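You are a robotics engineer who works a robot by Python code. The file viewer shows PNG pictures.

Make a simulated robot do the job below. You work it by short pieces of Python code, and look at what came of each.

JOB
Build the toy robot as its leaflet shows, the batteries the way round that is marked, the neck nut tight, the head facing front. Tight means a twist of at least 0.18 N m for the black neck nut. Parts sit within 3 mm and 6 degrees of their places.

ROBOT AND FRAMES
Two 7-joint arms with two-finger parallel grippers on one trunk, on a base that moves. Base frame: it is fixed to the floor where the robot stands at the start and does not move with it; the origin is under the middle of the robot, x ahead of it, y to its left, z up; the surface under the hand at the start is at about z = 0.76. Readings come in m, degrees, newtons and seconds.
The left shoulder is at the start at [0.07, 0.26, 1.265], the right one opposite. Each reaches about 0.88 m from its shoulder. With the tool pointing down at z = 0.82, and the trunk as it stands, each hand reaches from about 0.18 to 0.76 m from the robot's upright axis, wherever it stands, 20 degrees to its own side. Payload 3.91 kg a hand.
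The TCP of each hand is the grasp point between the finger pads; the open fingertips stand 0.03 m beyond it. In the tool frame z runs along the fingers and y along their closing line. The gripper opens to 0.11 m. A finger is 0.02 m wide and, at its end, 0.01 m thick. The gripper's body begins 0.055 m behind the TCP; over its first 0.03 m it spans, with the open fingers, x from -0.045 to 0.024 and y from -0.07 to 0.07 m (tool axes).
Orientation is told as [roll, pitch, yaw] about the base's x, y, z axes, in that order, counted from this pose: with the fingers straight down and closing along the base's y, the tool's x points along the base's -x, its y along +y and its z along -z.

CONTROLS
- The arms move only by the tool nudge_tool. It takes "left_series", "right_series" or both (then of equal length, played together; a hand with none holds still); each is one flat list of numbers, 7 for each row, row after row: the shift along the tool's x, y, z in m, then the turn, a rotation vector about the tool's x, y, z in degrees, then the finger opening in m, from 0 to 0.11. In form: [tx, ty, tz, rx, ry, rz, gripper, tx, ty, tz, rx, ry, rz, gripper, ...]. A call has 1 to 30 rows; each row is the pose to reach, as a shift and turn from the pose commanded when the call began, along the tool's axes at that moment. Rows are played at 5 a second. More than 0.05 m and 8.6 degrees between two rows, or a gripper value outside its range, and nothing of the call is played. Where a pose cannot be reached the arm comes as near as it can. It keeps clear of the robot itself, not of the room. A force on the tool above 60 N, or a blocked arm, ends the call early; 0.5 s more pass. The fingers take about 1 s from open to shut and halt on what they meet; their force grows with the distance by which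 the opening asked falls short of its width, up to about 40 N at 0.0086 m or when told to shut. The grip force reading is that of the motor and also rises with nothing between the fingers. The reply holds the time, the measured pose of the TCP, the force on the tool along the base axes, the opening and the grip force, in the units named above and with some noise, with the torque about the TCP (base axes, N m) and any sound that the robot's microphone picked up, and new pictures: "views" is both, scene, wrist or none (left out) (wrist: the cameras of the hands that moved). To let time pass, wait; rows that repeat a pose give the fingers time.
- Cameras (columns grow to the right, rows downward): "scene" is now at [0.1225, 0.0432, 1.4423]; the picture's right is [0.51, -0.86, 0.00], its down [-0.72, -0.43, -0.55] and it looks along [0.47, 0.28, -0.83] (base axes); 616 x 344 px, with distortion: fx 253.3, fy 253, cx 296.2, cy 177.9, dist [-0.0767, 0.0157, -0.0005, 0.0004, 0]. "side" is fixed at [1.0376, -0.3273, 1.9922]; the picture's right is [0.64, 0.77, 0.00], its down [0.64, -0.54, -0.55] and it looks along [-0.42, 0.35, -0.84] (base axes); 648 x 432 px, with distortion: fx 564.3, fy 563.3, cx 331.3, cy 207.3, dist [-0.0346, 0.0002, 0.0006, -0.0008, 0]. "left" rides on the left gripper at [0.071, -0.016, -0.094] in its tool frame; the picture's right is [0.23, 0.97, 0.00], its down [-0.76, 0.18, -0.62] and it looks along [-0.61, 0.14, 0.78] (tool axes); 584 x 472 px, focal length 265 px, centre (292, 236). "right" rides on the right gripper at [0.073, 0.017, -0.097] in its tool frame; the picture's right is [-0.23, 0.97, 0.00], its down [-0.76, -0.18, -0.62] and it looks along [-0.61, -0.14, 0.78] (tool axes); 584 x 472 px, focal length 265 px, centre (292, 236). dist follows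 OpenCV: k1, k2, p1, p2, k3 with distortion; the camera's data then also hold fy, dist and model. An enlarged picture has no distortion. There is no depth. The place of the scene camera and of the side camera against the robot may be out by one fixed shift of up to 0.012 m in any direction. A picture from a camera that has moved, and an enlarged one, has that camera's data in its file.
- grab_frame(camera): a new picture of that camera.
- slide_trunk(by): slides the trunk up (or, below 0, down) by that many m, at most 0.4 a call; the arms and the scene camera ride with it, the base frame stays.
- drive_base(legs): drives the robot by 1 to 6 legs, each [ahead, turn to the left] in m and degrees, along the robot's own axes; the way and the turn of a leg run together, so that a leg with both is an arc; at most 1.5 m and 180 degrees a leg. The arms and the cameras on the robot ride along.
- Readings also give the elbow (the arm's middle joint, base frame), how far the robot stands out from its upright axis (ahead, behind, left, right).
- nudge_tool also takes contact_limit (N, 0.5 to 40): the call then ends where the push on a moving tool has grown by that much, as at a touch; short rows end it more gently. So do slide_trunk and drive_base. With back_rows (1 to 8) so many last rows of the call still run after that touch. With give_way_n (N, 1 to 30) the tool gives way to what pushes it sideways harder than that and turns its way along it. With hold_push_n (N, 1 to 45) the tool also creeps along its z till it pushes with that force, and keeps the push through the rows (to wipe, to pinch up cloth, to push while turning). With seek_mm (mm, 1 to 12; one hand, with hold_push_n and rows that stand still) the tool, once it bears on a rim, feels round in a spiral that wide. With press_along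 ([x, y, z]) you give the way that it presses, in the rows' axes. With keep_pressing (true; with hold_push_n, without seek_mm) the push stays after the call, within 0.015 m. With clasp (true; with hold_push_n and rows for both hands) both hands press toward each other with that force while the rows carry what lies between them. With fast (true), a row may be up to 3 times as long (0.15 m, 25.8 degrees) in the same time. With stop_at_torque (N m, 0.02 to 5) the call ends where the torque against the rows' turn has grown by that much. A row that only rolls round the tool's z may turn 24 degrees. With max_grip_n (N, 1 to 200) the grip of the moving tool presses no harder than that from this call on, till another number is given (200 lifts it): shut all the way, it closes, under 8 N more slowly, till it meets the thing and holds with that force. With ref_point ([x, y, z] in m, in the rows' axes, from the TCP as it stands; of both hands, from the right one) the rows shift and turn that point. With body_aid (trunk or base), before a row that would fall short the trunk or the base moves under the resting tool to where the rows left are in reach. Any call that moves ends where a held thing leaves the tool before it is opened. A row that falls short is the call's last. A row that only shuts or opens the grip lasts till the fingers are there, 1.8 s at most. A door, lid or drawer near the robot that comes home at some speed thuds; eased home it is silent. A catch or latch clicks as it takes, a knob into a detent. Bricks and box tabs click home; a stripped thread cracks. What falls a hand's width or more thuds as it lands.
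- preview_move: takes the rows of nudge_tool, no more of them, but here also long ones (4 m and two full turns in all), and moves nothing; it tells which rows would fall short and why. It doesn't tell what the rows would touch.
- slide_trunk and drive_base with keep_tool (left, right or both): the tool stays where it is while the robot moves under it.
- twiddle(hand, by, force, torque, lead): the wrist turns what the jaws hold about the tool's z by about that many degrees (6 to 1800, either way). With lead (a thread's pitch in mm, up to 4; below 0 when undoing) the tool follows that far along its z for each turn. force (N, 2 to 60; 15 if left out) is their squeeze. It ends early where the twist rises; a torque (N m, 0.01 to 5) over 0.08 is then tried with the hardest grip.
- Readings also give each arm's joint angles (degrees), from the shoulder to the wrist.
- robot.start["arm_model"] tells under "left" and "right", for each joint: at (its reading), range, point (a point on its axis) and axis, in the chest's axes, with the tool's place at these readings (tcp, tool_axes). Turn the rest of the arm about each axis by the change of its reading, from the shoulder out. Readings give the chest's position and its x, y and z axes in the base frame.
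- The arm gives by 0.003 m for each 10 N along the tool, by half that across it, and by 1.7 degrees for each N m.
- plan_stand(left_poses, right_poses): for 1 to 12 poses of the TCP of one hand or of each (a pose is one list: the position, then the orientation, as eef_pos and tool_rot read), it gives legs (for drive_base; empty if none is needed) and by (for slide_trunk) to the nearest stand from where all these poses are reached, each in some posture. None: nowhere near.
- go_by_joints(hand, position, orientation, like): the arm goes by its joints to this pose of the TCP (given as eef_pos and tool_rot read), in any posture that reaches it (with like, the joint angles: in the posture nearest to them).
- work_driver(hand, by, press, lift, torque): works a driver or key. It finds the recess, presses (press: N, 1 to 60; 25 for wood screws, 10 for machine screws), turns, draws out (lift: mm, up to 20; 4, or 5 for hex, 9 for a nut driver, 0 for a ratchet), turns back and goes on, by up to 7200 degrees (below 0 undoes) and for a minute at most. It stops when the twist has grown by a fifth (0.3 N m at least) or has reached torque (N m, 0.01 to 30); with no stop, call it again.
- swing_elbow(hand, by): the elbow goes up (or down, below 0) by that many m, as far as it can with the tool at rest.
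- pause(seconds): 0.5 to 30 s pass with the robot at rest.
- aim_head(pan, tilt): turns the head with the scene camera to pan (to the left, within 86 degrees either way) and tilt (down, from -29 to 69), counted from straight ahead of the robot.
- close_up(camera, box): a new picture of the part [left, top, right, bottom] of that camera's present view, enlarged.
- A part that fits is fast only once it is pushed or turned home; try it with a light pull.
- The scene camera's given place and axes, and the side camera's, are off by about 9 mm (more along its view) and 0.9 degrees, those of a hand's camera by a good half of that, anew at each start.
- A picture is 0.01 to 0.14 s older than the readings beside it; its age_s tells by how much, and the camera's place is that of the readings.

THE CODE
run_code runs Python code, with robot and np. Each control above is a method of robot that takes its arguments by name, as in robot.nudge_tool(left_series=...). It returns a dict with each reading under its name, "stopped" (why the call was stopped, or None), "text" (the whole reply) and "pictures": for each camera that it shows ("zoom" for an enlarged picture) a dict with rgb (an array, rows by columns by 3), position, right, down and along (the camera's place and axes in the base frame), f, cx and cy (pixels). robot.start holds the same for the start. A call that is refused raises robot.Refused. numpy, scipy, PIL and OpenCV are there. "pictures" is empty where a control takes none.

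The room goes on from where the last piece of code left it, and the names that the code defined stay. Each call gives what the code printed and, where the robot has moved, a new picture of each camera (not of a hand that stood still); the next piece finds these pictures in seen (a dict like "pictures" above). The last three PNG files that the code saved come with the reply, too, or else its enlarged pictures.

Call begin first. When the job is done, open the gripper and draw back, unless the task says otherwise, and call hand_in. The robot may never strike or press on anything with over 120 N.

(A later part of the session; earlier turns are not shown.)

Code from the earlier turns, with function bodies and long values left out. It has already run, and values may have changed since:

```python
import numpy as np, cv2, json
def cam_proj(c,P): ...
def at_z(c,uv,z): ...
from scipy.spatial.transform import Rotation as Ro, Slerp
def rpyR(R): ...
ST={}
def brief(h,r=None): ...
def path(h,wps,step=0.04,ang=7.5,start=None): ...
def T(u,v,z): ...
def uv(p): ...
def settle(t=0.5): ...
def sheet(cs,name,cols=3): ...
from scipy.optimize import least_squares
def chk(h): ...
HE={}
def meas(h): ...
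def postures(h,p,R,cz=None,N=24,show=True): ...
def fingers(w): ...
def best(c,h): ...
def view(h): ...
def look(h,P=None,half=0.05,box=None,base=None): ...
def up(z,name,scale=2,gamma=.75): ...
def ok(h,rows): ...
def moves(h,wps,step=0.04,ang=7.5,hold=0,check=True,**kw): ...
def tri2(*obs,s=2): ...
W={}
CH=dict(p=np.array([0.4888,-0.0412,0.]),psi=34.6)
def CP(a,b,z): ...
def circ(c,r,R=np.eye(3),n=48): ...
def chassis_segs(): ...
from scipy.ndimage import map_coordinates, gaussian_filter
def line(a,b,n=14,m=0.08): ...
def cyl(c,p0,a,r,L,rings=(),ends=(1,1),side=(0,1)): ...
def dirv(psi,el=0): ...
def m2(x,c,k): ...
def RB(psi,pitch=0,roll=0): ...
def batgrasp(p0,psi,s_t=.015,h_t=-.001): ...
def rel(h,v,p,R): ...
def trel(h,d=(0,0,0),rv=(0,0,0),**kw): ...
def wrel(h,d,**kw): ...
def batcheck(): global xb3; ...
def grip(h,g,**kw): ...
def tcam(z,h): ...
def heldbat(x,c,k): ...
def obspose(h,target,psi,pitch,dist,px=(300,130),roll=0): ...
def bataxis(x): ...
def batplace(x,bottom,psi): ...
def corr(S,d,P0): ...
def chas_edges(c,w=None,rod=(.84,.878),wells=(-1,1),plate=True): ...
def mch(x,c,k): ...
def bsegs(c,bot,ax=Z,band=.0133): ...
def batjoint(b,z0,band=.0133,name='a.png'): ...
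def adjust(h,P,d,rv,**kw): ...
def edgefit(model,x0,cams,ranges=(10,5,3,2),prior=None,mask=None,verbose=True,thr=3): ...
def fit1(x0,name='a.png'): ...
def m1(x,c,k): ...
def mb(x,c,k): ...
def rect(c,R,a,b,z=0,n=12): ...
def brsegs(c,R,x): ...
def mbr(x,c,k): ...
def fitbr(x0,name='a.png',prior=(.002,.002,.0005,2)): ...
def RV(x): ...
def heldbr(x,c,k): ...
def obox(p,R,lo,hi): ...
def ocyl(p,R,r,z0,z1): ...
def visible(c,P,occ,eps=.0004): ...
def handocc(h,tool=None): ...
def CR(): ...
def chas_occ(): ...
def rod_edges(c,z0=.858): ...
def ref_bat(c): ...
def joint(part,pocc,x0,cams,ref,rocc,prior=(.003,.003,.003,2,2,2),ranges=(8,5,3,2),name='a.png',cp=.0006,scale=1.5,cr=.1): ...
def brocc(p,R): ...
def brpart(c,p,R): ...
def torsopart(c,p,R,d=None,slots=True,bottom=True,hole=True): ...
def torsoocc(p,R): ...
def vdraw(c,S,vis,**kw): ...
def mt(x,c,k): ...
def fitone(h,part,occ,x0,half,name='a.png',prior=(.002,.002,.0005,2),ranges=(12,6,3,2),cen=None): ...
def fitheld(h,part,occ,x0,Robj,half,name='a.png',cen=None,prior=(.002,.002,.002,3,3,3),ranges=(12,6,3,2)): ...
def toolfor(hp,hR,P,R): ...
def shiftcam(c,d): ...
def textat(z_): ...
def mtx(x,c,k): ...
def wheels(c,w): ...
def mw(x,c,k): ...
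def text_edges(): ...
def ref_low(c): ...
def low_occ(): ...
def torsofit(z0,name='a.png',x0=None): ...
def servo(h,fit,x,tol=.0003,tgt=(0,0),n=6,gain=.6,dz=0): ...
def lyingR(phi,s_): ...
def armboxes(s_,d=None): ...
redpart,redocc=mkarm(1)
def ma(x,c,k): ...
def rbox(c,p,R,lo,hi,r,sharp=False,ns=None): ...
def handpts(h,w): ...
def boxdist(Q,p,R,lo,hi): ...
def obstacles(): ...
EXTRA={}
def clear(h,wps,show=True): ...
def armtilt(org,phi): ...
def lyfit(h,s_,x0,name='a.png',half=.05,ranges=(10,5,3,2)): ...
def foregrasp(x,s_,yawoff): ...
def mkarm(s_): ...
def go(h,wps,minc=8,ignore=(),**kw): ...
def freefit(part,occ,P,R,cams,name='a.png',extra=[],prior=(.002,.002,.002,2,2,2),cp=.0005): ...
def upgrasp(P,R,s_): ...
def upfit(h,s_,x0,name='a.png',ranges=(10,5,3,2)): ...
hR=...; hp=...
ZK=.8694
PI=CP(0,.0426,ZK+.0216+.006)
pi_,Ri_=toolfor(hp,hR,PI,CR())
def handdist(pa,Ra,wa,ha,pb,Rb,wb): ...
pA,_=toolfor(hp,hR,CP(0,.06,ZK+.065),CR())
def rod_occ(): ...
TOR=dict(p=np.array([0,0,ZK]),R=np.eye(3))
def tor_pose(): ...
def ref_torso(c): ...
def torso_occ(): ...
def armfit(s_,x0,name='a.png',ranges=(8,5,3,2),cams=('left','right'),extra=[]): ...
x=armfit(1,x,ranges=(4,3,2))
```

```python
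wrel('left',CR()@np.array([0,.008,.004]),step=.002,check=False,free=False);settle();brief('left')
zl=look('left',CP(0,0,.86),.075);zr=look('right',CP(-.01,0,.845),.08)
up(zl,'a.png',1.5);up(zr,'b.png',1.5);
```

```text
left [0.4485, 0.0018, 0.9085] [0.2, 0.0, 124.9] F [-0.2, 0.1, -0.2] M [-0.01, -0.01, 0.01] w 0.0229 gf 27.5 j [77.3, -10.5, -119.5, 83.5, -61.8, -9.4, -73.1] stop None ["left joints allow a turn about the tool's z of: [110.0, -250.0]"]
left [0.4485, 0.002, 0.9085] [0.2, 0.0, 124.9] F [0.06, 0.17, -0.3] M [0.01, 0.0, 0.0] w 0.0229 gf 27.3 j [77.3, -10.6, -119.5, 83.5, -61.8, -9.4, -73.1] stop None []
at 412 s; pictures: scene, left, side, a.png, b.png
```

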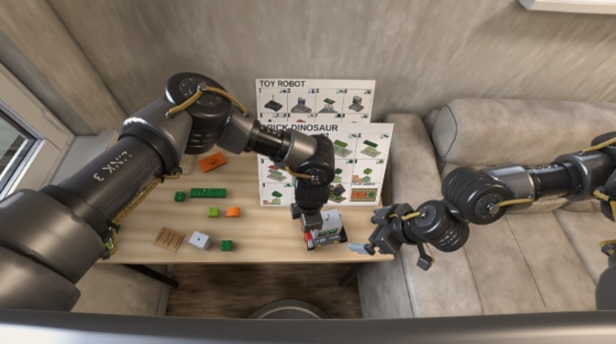

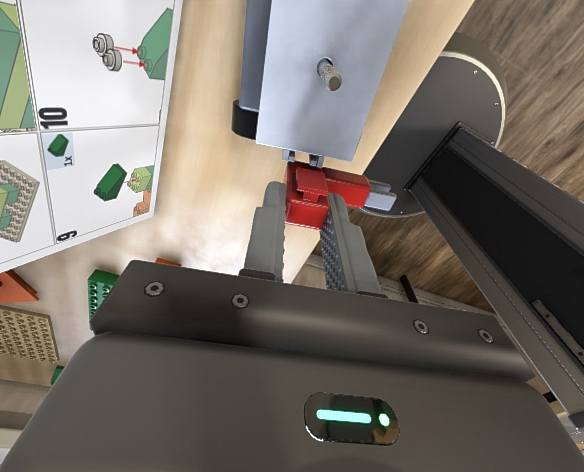

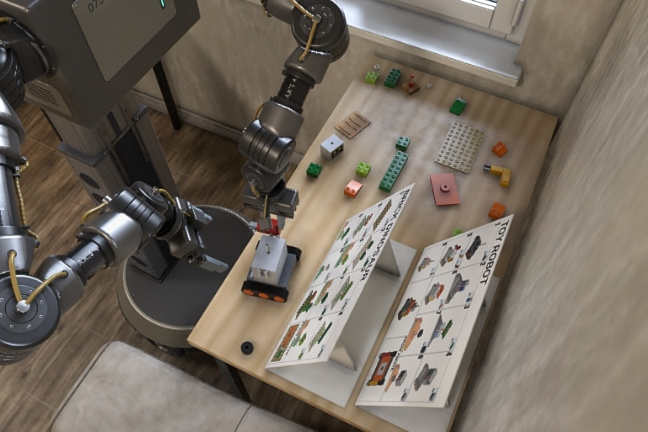

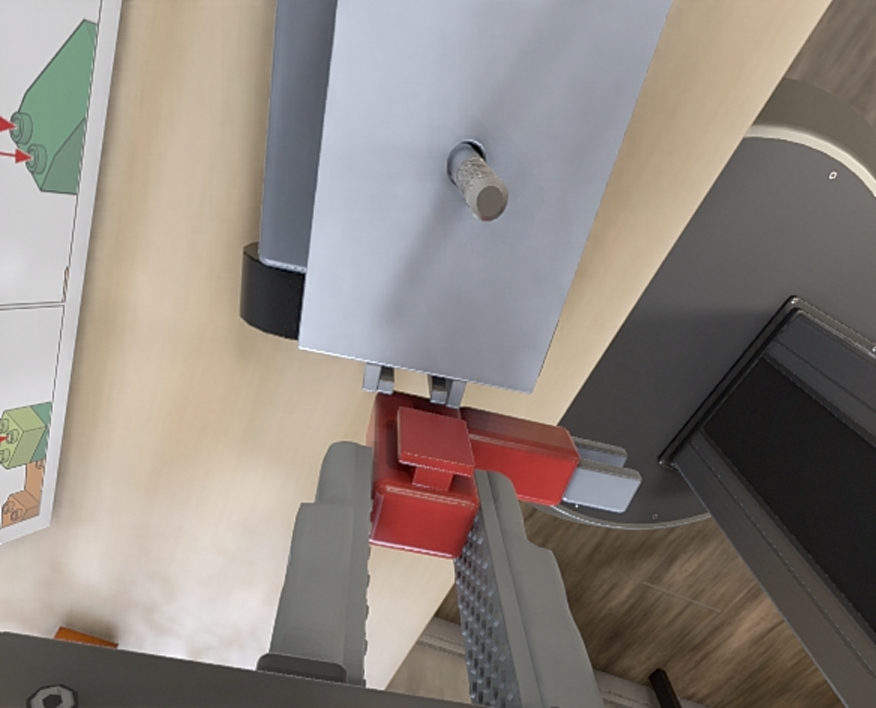

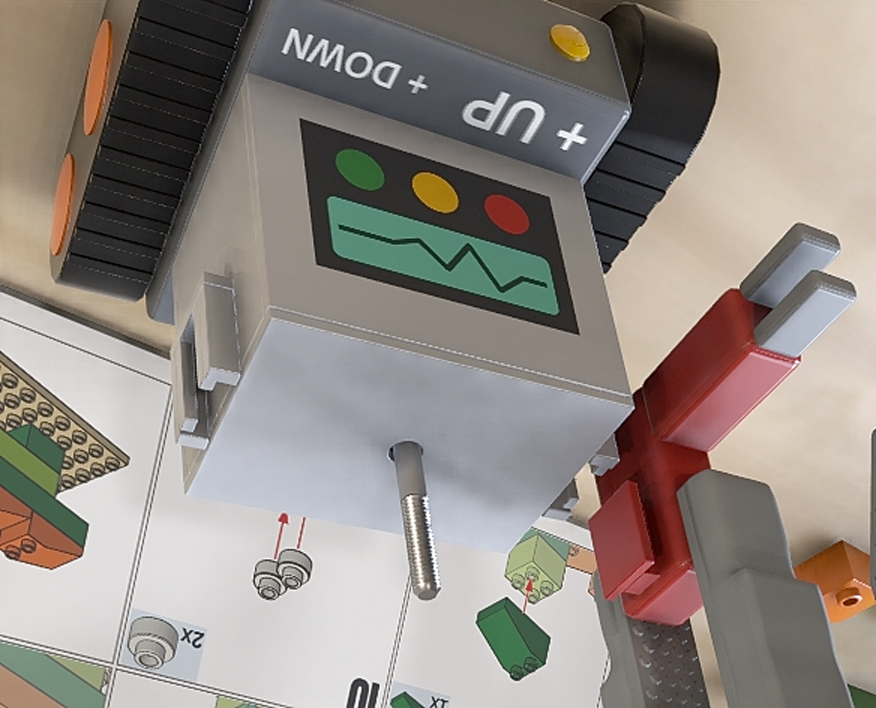

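```python
tip,e=tri2((zl,(489,203)),(zr,(427,591)),s=1.5);fr,e2=tri2((zl,(533,393)),(zr,(634,406)),s=1.5);print(tip,e,fr,e2)
pu=at_z(zr,(571/1.5,138/1.5),.8007);pd=at_z(zr,(418/1.5,85/1.5),.8007);d=pu-pd;d0=W['+u']-W['+d']
dpsi=np.degrees(np.arctan2(d[1],d[0])-np.arctan2(d0[1],d0[0]));print(dpsi)
def refit_toy(cams,p0,psi0,extra=[],name='a.png',ranges=(8,5,3,2),rodz=.872):
    def m(x,c,k):
        CH['p']=np.array([x[0],x[1],0]);CH['psi']=x[2]
        return corr(text_edges()+rod_edges(c,rodz)+torsopart(c,CP(x[3],x[4],x[5]),CR()@RV(x[6:9]),hole=False),x[9+3*k:12+3*k],0)
    x0=np.r_[p0[0],p0[1],psi0,0,0,ZK,0,0,0,np.zeros(3*len(cams))]
    m(x0,cams[0],0);oc=torsoocc(CP(0,0,ZK),CR())+rod_occ()+handocc('left')+handocc('right')+extra
    vis=[visible(c,np.concatenate(m(x0,c,k)),oc,eps=.0002) for k,c in enumerate(cams)]
    x=edgefit(m,x0,cams,ranges=ranges,prior=[.003,.003,2,.001,.001,.001,1,1,1]+[.0003]*3*len(cams),mask=lambda k,q,P:vis[k])
    sheet([vdraw(c,m(x,c,k),vis[k],scale=1.5,gamma=.8) for k,c in enumerate(cams)],name,2)
    TOR['p']=x[3:6].copy();TOR['R']=RV(x[6:9]);return x
pt,Rt=meas('left')
xx=refit_toy([zl,zr],tip,34.6+dpsi,extra=redocc(pt+Rt@hp,Rt@hR));print(CH,TOR['p'])
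```

```text
[ 0.4907 -0.0491  0.905 ] [0.0001 0.0001] [ 0.4438 -0.0329  0.8687] [0.0001 0.0001]
1.2743719365600532
fit [ 0.4908 -0.0493 36.2674  0.0001 -0.0003  0.8689 -0.1158 -0.0413  0.0605
  0.0001 -0.0001 -0.0003 -0.0001  0.0001 -0.0002] med px 0.24 n 794
{'p': array([ 0.4908, -0.0493,  0.    ]), 'psi': np.float64(36.2673896874395)} [ 0.0001 -0.0003  0.8689]
at 412 s; pictures: a.png
```

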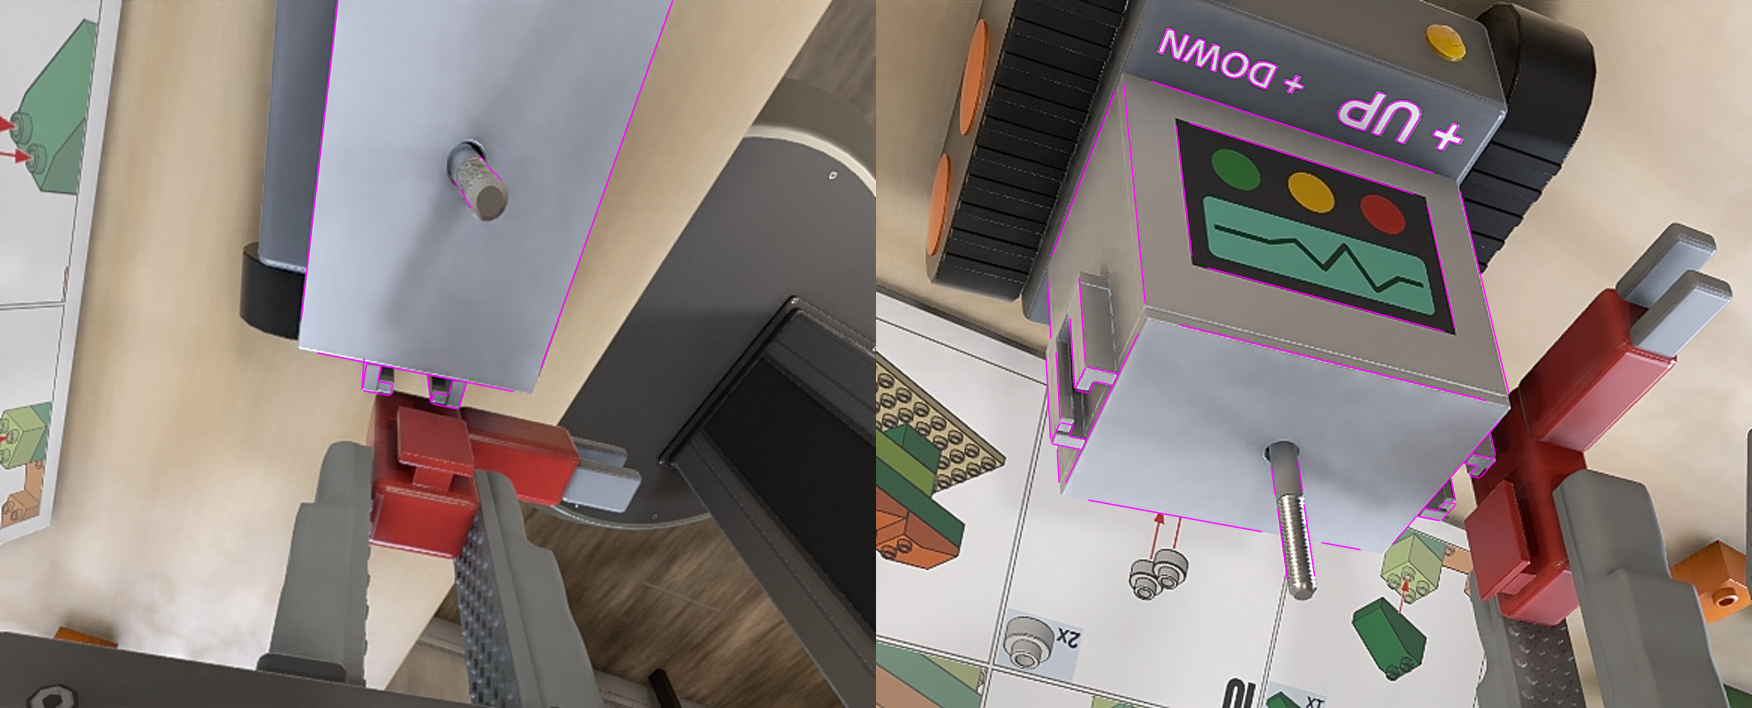

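```python
def coarse(model,x0,cams,vis,labels,prior,rng_=26):
    obs=[]
    for k,c in enumerate(cams):
        im=gaussian_filter((255*(c['rgb']/255.)**.7),(1.5,1.5,0));gy,gx=np.gradient(im,axis=(0,1));H,W_=im.shape[:2]
        Q=[cam_proj(c,s_) for s_ in model(x0,c,k)];Tn=np.concatenate([np.gradient(q,axis=0) for q in Q]);q=np.concatenate(Q)
        Tn/=np.linalg.norm(Tn,axis=1,keepdims=True)+1e-9;N=np.c_[-Tn[:,1],Tn[:,0]];gd=vis[k]&(q[:,0]>5)&(q[:,0]<W_-5)&(q[:,1]>5)&(q[:,1]<H-5);sh=np.zeros_like(q)
        dd=np.stack(np.meshgrid(np.arange(-rng_,rng_+1),np.arange(-rng_,rng_+1)),-1).reshape(-1,2)
        for lb in np.unique(labels[k]):
            m=gd&(labels[k]==lb)
            if m.sum()<8: gd&=labels[k]!=lb;continue
            P=np.floor(q[m][None]+dd[:,None]).astype(int);xi=np.clip(P[...,0],0,W_-1);yi=np.clip(P[...,1],0,H-1)
            gn=np.linalg.norm(gx[yi,xi]*N[m][None,:,0:1]+gy[yi,xi]*N[m][None,:,1:2],axis=2);gt=np.linalg.norm(gx[yi,xi]*Tn[m][None,:,0:1]+gy[yi,xi]*Tn[m][None,:,1:2],axis=2)
            sc=np.tanh(np.maximum(gn-gt,0)/6).mean(1)*(1-.15*(np.linalg.norm(dd,axis=1)/rng_)**2);sh[labels[k]==lb]=dd[np.argmax(sc)]
        obs.append((q+sh,N,gd))
    f=lambda x:np.r_[np.concatenate([((cam_proj(c,np.concatenate(model(x,c,k)))-q)*N).sum(1)[gd]*.3 for k,(c,(q,N,gd)) in enumerate(zip(cams,obs))]),(x-x0)/np.array(prior)]
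    return least_squares(f,x0,x_scale='jac',max_nfev=10).x
def quality(model,x,cams,vis,labels):
    out=[]
    for k,c in enumerate(cams):
        im=gaussian_filter((255*(c['rgb']/255.)**.7),(.9,.9,0));H,W_=im.shape[:2]
        Q=[cam_proj(c,s_) for s_ in model(x,c,k)];Tn=np.concatenate([np.gradient(q,axis=0) for q in Q]);q=np.concatenate(Q)
        Tn/=np.linalg.norm(Tn,axis=1,keepdims=True)+1e-9;N=np.c_[-Tn[:,1],Tn[:,0]];gd=vis[k]&(q[:,0]>5)&(q[:,0]<W_-5)&(q[:,1]>5)&(q[:,1]<H-5)
        sm=lambda p:np.stack([map_coordinates(im[...,ch],[p[:,1]-.5,p[:,0]-.5],order=1,mode='nearest') for ch in range(3)],-1)
        g=np.linalg.norm(sm(q+N*1.2)-sm(q-N*1.2),axis=1)
        out+=[round(float((g[gd&(labels[k]==lb)]>10).mean()),2) if (gd&(labels[k]==lb)).sum()>7 else None for lb in np.unique(labels[k])]
    return out
LASTQ=[None]
def joint(part,pocc,x0,cams,ref,rocc,prior=(.003,.003,.003,1,1,1),ranges=(4,3,2),name='a.png',cp=.0008,scale=1.5,cr=.1):
    def PR(x): return CP(*x[:3]),CR()@RV(x[3:6])
    P0=CP(0,0,.87)
    def raw(x,c): return ref(c)+part(c,*PR(x))
    def m(x,c,k): return corr(raw(x,c),x[6+6*k:12+6*k],P0)
    occ=rocc+pocc(*PR(np.array(x0,float)))+handocc('left')+handocc('right')
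    x0f=np.r_[x0,np.zeros(6*len(cams))];pr=list(prior)+([cp]*3+[cr]*3)*len(cams)
    vis=[visible(c,np.concatenate(raw(x0f,c)),occ,eps=.0002) for c in cams]
    labels=[np.r_[np.zeros(sum(len(s_) for s_ in ref(c))),np.ones(sum(len(s_) for s_ in part(c,*PR(x0f))))] for c in cams]
    x1=coarse(m,x0f,cams,vis,labels,pr)
    x=edgefit(m,x1,cams,ranges=ranges,prior=pr,mask=lambda k,q,P:vis[k],verbose=False);LASTQ[0]=quality(m,x,cams,vis,labels)
    print('pose mm',np.round(x[:3]*1000,2),'deg',np.round(x[3:6],2),'cam',np.round(x[6:].reshape(-1,6)[:,:3]*1000,1).tolist(),'q',LASTQ[0])
    if name: sheet([vdraw(c,m(x,c,k),vis[k],scale=scale,gamma=.75) for k,c in enumerate(cams)],name,2)
    return x[:6]
def heldx(h,hp,hR):
    pt,Rt=meas(h);return np.r_[CR().T@(pt+Rt@hp-CH['p']),np.degrees(Ro.from_matrix(CR().T@Rt@hR).as_rotvec())]
def servo(h,fit,x,tol=.0003,tgt=(0,0),n=4,gain=.7):
    for it in range(n):
        e=np.array([tgt[0]-x[0],tgt[1]-x[1]])
        if np.hypot(*e)<tol: break
        if np.hypot(*e)>.002 or min(q for q in LASTQ[0] if q is not None)<.4: print('servo: doubtful fit, stop');break
        r=adjust(h,CP(*x[:3]),(e[0]*gain,e[1]*gain,0),(0,0,0),check=False,quiet=True,free=False,contact_limit=2.5);settle()
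        x0=x.copy();x0[:2]+=e*gain;x=fit(x0)
        if r['stopped'] or np.linalg.norm(ST[h+'_mean force'][:2])>1.3: print('servo: force',ST[h+'_mean force']);break
    return x
def armfit(s_,x0,name='a.png',cams=('left','right'),extra=[]):
    part,occ=mkarm(s_);C=CP(-.008,s_*.043,ZK+.002)
    return joint(part,occ,x0,[look(h,C,.05) for h in cams],ref_torso,torso_occ()+extra,name=name)
x=armfit(1,heldx('left',hp,hR))
```

```text
pose mm [ -4.71  48.4  897.01] deg [-0.28 -0.02 -1.51] cam [[0.5, -0.5, 0.5], [0.1, 0.5, -0.4]] q [0.97, 0.96, 0.89, 0.88]
at 412 s; pictures: a.png
```

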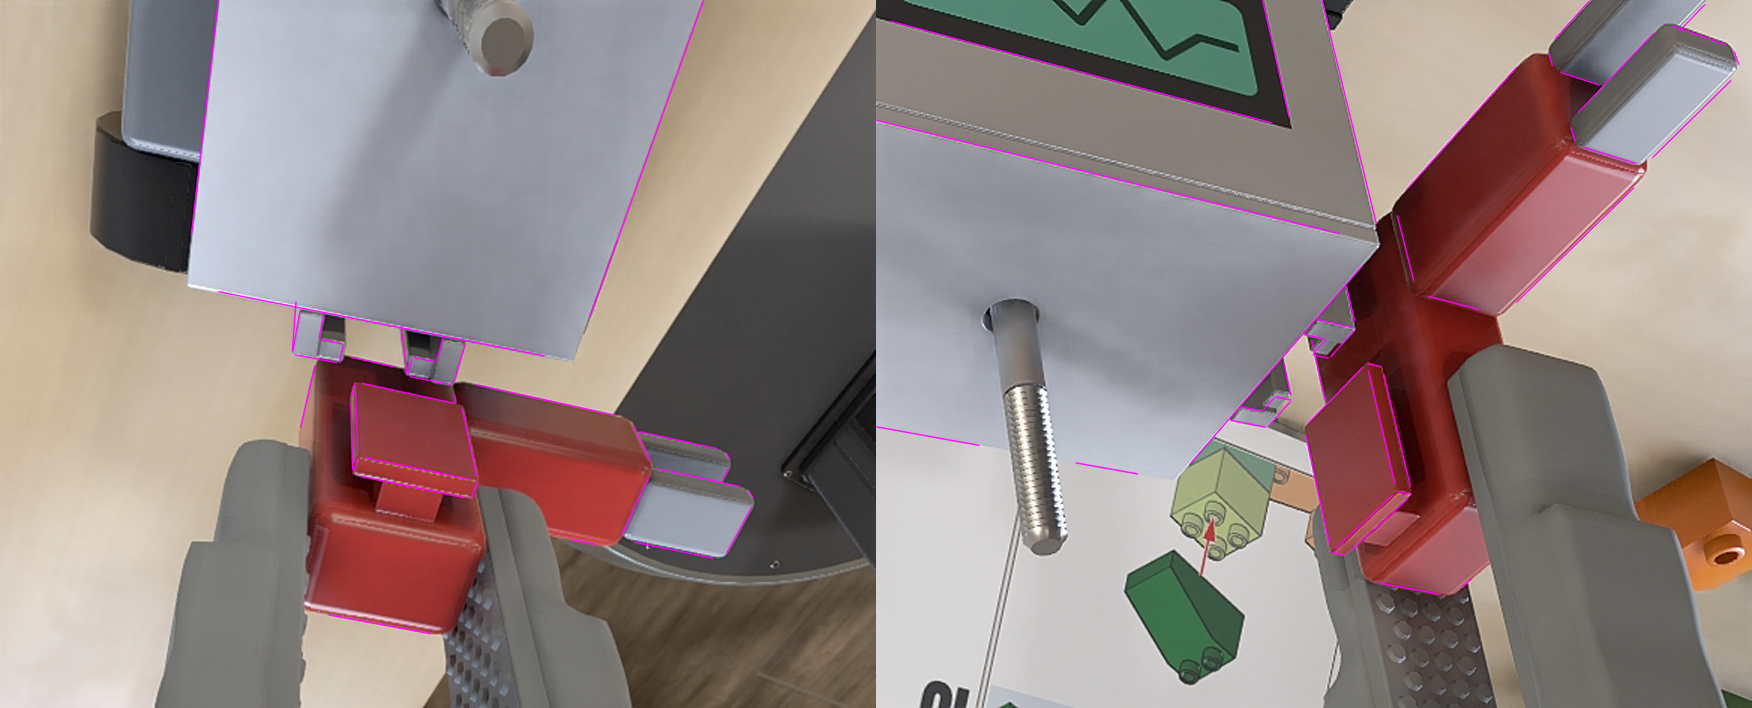

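```python
tg=(TOR['p'][0],TOR['p'][1]+.04265)
adjust('left',CP(*x[:3]),(tg[0]-x[0],tg[1]+.0012-x[1],.8928-x[2]),(0,0,-x[5]),step=.002,check=False,quiet=True,contact_limit=2.5,free=False);settle()
x=armfit(1,[tg[0],tg[1]+.0012,.8928,0,0,0],name=None)
x=servo('left',lambda x:armfit(1,x,name=None),x,tgt=tg)
x=armfit(1,x);brief('left');print(tg)
```

```text
pose mm [ -0.12  43.43 892.94] deg [-0.03 -0.01  0.02] cam [[0.7, 0.1, -0.1], [0.1, 0.6, -0.5]] q [0.97, 0.98, 0.97, 0.92]
pose mm [  0.03  43.29 892.76] deg [-0.11 -0.   -0.05] cam [[0.9, -0.1, -0.1], [0.1, 0.5, -0.5]] q [0.97, 0.97, 0.97, 0.95]
pose mm [ -0.17  42.17 892.51] deg [-0.09 -0.04 -0.07] cam [[0.6, 0.2, 0.4], [0.1, 0.5, -0.4]] q [0.98, 0.98, 0.91, 0.95]
pose mm [  0.93  41.8  892.23] deg [-0.   -0.1  -0.04] cam [[0.0, 0.2, 0.5], [0.1, 0.3, -0.3]] q [0.98, 0.98, 0.94, 0.93]
pose mm [  0.34  42.77 893.06] deg [-0.08 -0.03 -0.06] cam [[0.2, -0.3, 0.1], [0.1, 0.6, -0.5]] q [1.0, 0.97, 0.94, 0.93]
pose mm [  0.33  42.78 893.04] deg [-0.08 -0.03 -0.06] cam [[0.2, -0.3, 0.1], [0.1, 0.5, -0.4]] q [0.98, 0.97, 0.94, 0.93]
left [0.455, 0.001, 0.9052] [0.1, -0.2, 126.1] F [0.12, 0.15, -0.29] M [-0.01, -0.02, 0.01] w 0.0229 gf 27.7 j [76.7, -11.3, -119.6, 80.9, -61.7, -8.5, -73.4] stop None []
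(np.float64(0.00014453162246215833), np.float64(0.042378728940800095))
at 418 s; pictures: scene, left, side, a.png
```

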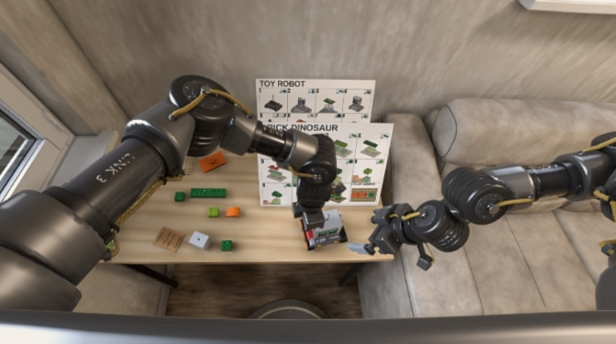

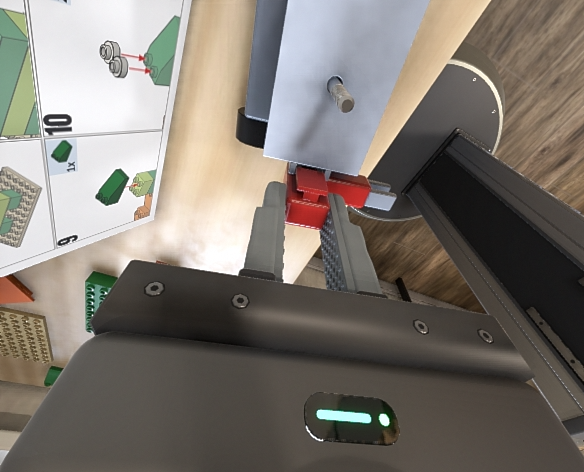

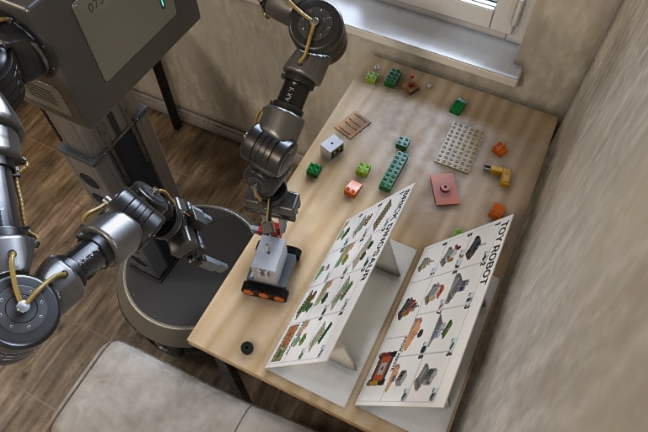

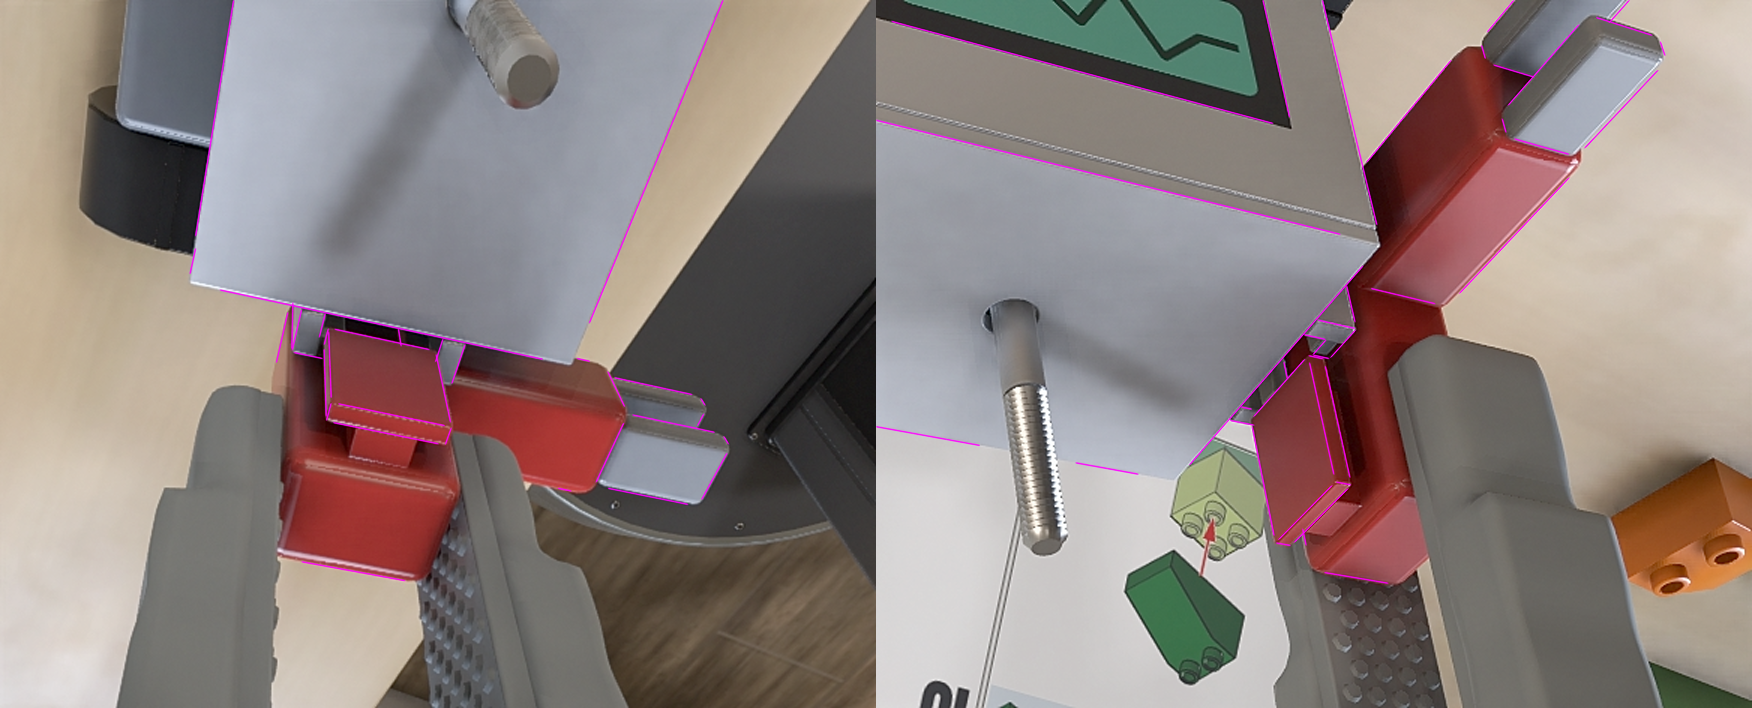

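```python
r=adjust('left',CP(*x[:3]),(-.0001,-.0002,-.010),(0,0,0),step=.001,check=False,contact_limit=2.5,free=False);settle();brief('left')
x=armfit(1,heldx('left',hp,hR))
```

```text
left [0.4541, 0.0009, 0.8954] [0.2, -0.2, 126.1] F [-0.1, -0.1, 0.4] M [0.03, -0.01, -0.04] w 0.0229 gf 27.7 j [75.6, -11.6, -120.4, 79.2, -60.8, -8.8, -74.5] stop None ["left joints allow a turn about the tool's z of: [110.0, -260.0]"]
left [0.4541, 0.0009, 0.8955] [0.2, -0.2, 126.1] F [0.44, -0.06, -0.23] M [0.03, 0.0, 0.03] w 0.0229 gf 27.2 j [75.6, -11.6, -120.4, 79.2, -60.8, -8.8, -74.5] stop None []
pose mm [ -0.2   42.13 882.6 ] deg [-0.08 -0.03  0.06] cam [[0.3, 0.5, 0.7], [-0.1, 0.8, -0.4]] q [0.98, 0.95, 0.98, 0.91]
at 421 s; pictures: scene, left, side, a.png
```

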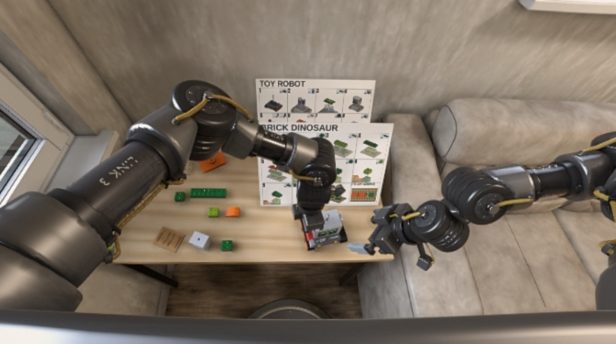

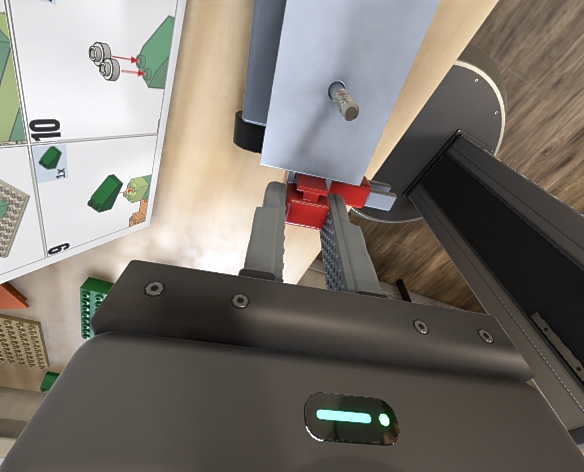

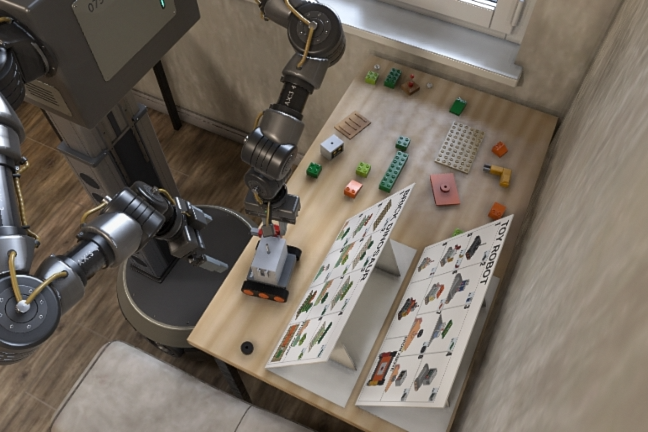

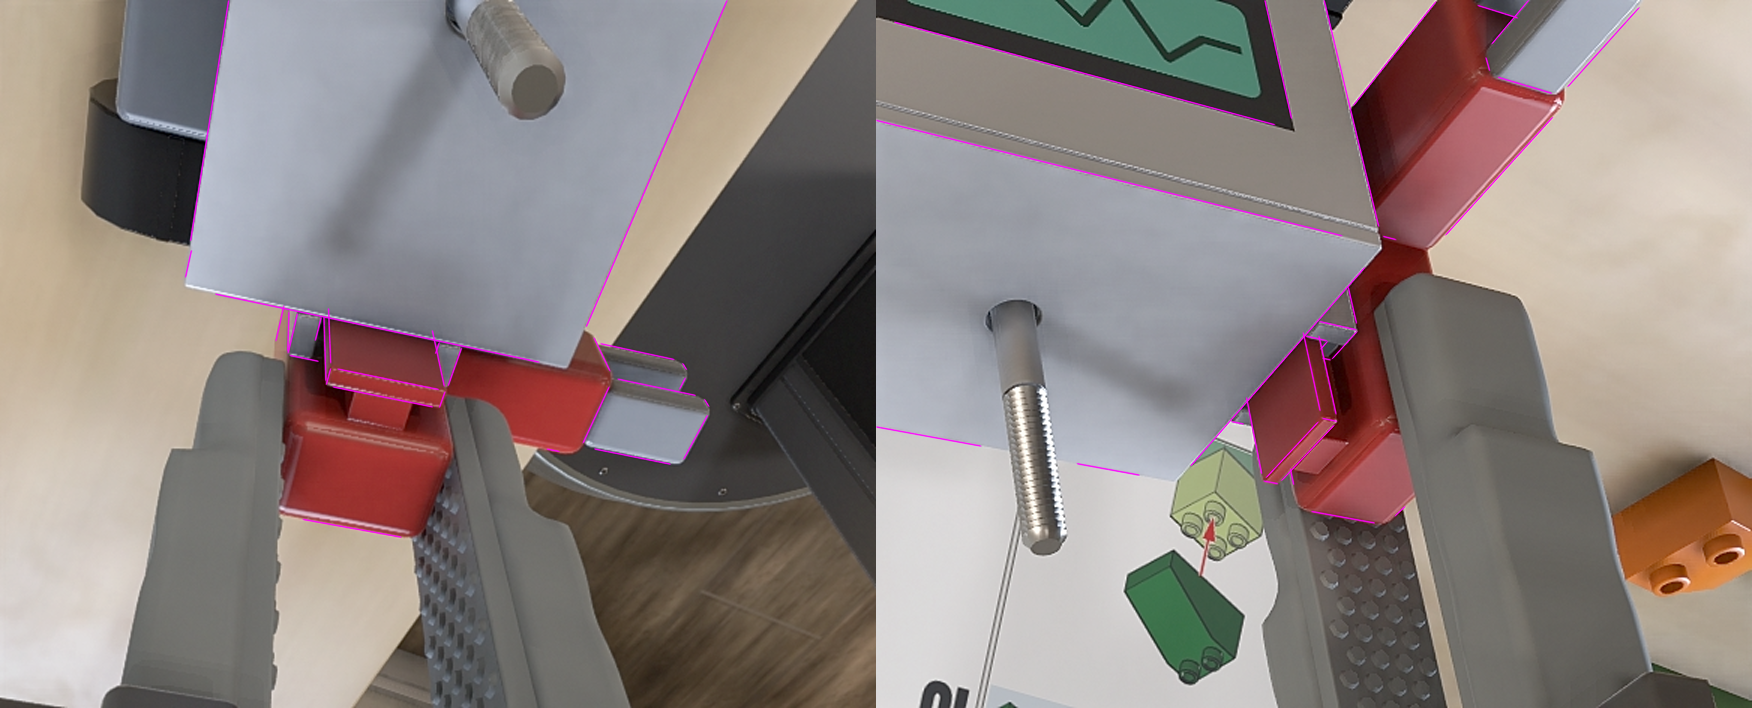

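```python
r=adjust('left',CP(*x[:3]),(.0002,.0002,-.018),(0,0,0),step=.001,check=False,contact_limit=3,free=False);settle();brief('left')
x=armfit(1,heldx('left',hp,hR))
```

```text
left [0.455, 0.0007, 0.881] [0.1, -0.2, 126.1] F [0.7, 0.1, 0.8] M [-0.02, 0.0, 0.0] w 0.0229 gf 27.1 j [74.0, -12.0, -121.4, 76.7, -59.6, -8.9, -76.1] stop stopped in row 17 (left hand): the force on the tool changed by as much as was asked; the commanded pose now lies on the row's line, as far along as the tool got ["left joints allow a turn about the tool's z of: [110.0, -260.0]", "stopped in row 17 (left hand): the force on the tool changed by as much as was asked; the commanded pose now lies on the row's line, as far along as the tool got"]
left [0.4549, -0.0003, 0.8818] [0.1, -0.2, 126.1] F [-0.2, -0.16, 0.3] M [0.0, -0.06, 0.02] w 0.0229 gf 27.2 j [74.0, -12.0, -121.4, 76.9, -59.6, -9.1, -75.9] stop None []
pose mm [ -0.04  42.01 868.53] deg [-0.06  0.03  0.04] cam [[0.2, 0.3, 0.5], [-0.0, 0.5, -0.4]] q [0.97, 0.97, 0.98, 0.94]
at 425 s; pictures: scene, left, side, a.png
```

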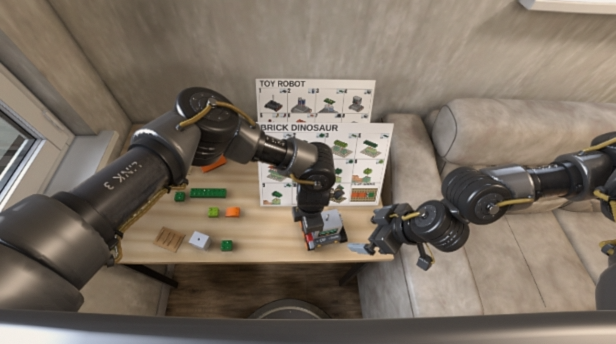

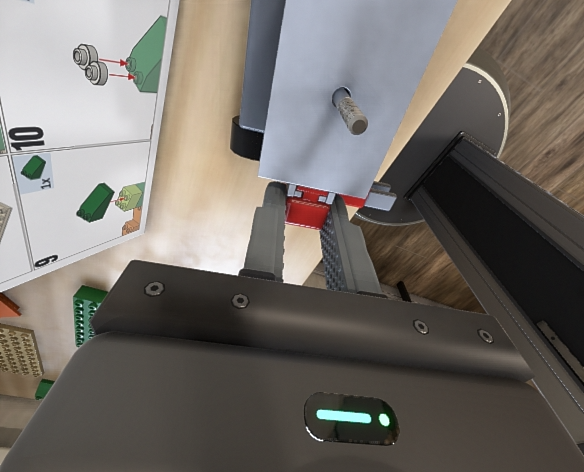

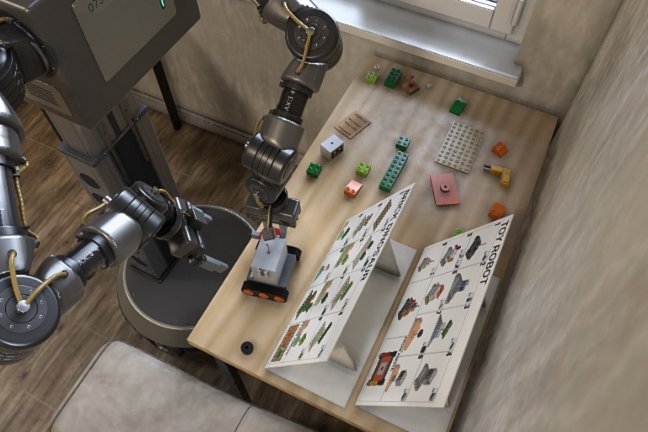

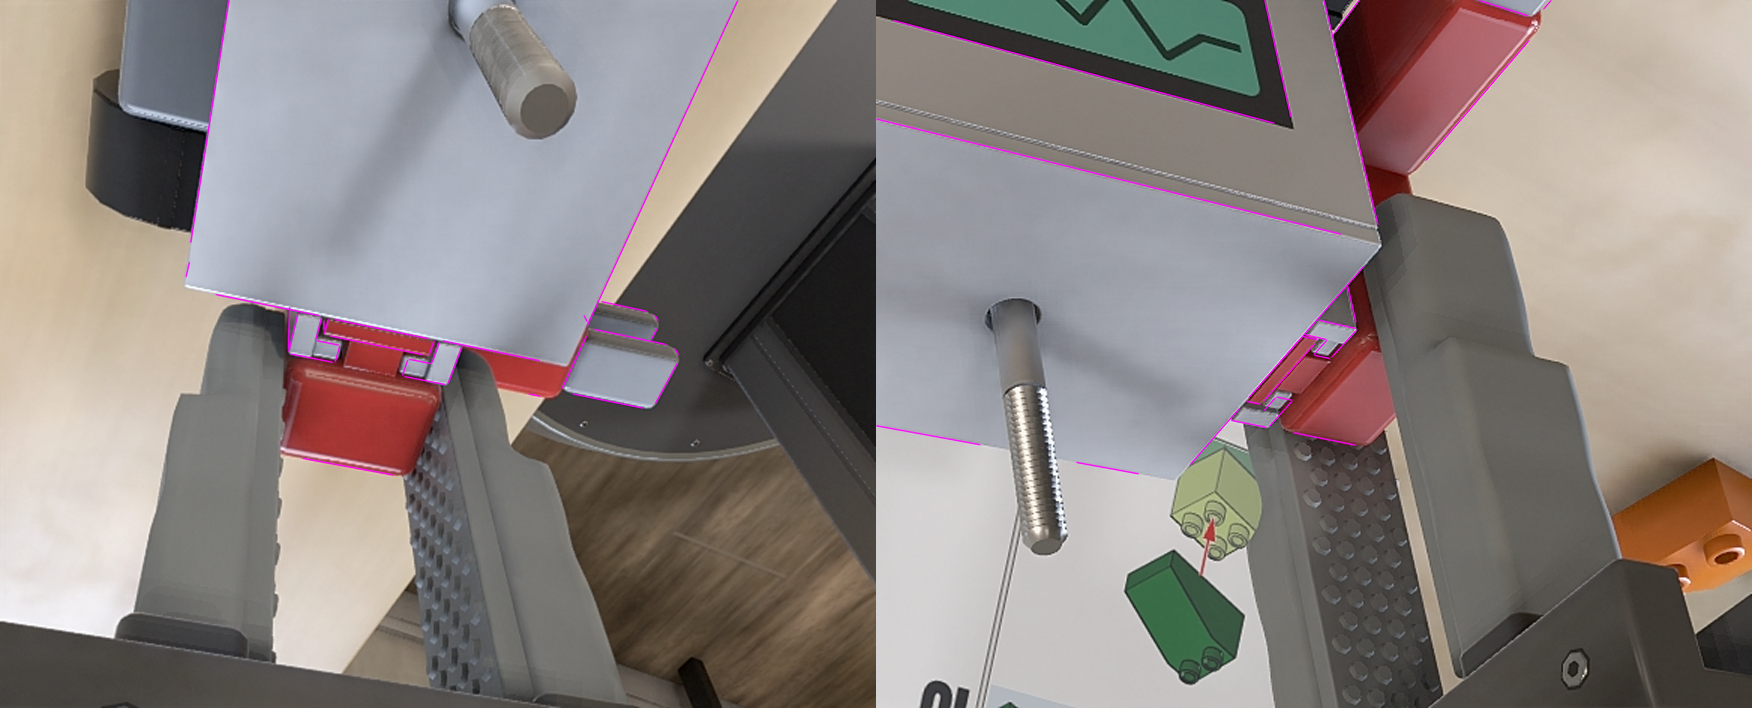

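```python
grip('left',.04,quiet=True);settle()
wrel('left',(0,0,.075),step=.01,contact_limit=4,check=False,quiet=True);settle()
x=armfit(1,[0,.0422,.8685,0,0,0]);XRED=x.copy()
EXTRA['redarm']=(CP(0,0,0),CR(),(-.062,.049,.818),(.012,.067,.871))
go('left',[(T(.44,-.02,.98),RB(-200,0),.11),(T(.52,.15,.98),RB(-160,15))],step=.025);settle()
v=view('left');YA=T(.83,.275,.775);PL=T(.707,.169,.765)
z1=look('left',YA,.06,base=v);z1p=look('left',PL,.07,base=v);sheet([z1,z1p],'b.png',2)
for cz in (1.25,1.15,1.05):
    for nm,p,R in [('yel tilt',YA+[-.02,-.02,.02],RB(-130,40)),('plate',PL+[0,0,.03],RB(-130,0))]:
        print(cz,nm);postures('left',p,R,cz,N=6)
```

```text
pose mm [ -0.37  42.15 868.53] deg [-1.63 -1.05  0.2 ] cam [[-0.4, -0.2, -0.0], [-0.1, 0.2, -0.1]] q [0.99, 0.97, 0.91, 0.95]
clear mm {}
left [0.4079, 0.3546, 0.9781] [0.2, 14.7, -159.9] F [0.0, 0.4, -0.1] M [-0.01, 0.02, -0.01] w 0.1098 gf 0.1 j [84.4, 43.9, -113.2, 107.8, -56.6, -24.3, -33.3] stop None ["left joints allow a turn about the tool's z of: [140.0, -210.0]"]
1.25 yel tilt
   [  59.   11.  -19.   10.   -0.  -32. -144.] mg 8 elbow uvz [0.42 0.17 1.08] j5 [0.62 0.21 0.97]
1.25 plate
   [  57.    9.   -1.   21.  -26.  -78. -135.] mg 19 elbow uvz [0.42 0.17 1.07] j5 [0.64 0.2  1.  ]
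   [ 61.   1.  10.  16.  30. -74. 172.] mg 0 elbow uvz [0.43 0.13 1.09] j5 [0.64 0.13 1.01]
1.15 yel tilt
   [  55.   23.  -30.   46.  -24.  -56. -116.] mg 44 elbow uvz [0.39 0.25 0.97] j5 [0.62 0.24 0.96]
   [ 74.  27. -85.  39. -42. -29. -63.] mg 37 elbow uvz [0.42 0.26 1.06] j5 [0.65 0.23 1.  ]
   [ 62.  -6.  44.  40.  42. -34. 129.] mg 17 elbow uvz [0.42 0.1  0.99] j5 [0.65 0.16 0.97]
1.15 plate
   [ 66.  -1.   2.  23.  63. -88. 144.] mg 21 elbow uvz [0.44 0.11 1.02] j5 [0.67 0.1  0.99]
   [ 88.   2. 139.  30.  59.  40.  73.] mg 8 elbow uvz [0.46 0.15 1.12] j5 [0.67 0.21 1.04]
   [  89.   10. -139.   30.  -59.   40.  -30.] mg 8 elbow uvz [0.46 0.16 1.12] j5 [0.68 0.13 1.04]
1.05 yel tilt
   [ 85.  31. -88.  48. -55. -29. -54.] mg 29 elbow uvz [0.43 0.28 1.02] j5 [0.66 0.23 1.01]
   [ 62.  -3.  21.  49.  53. -55. 134.] mg 20 elbow uvz [0.43 0.11 0.9 ] j5 [0.66 0.15 0.95]
   [ 89. -12. 101.  54.  42.  -5.  75.] mg 11 elbow uvz [0.46 0.06 1.04] j5 [0.65 0.19 1.  ]
1.05 plate
   [100.  -1. 136.  40.  65.  41.  73.] mg 11 elbow uvz [0.46 0.13 1.1 ] j5 [0.67 0.21 1.04]
   [ 100.   12. -137.   39.  -66.   41.  -32.] mg 10 elbow uvz [0.46 0.17 1.09] j5 [0.68 0.13 1.04]
at 435 s; pictures: scene, left, side, a.png, b.png
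```

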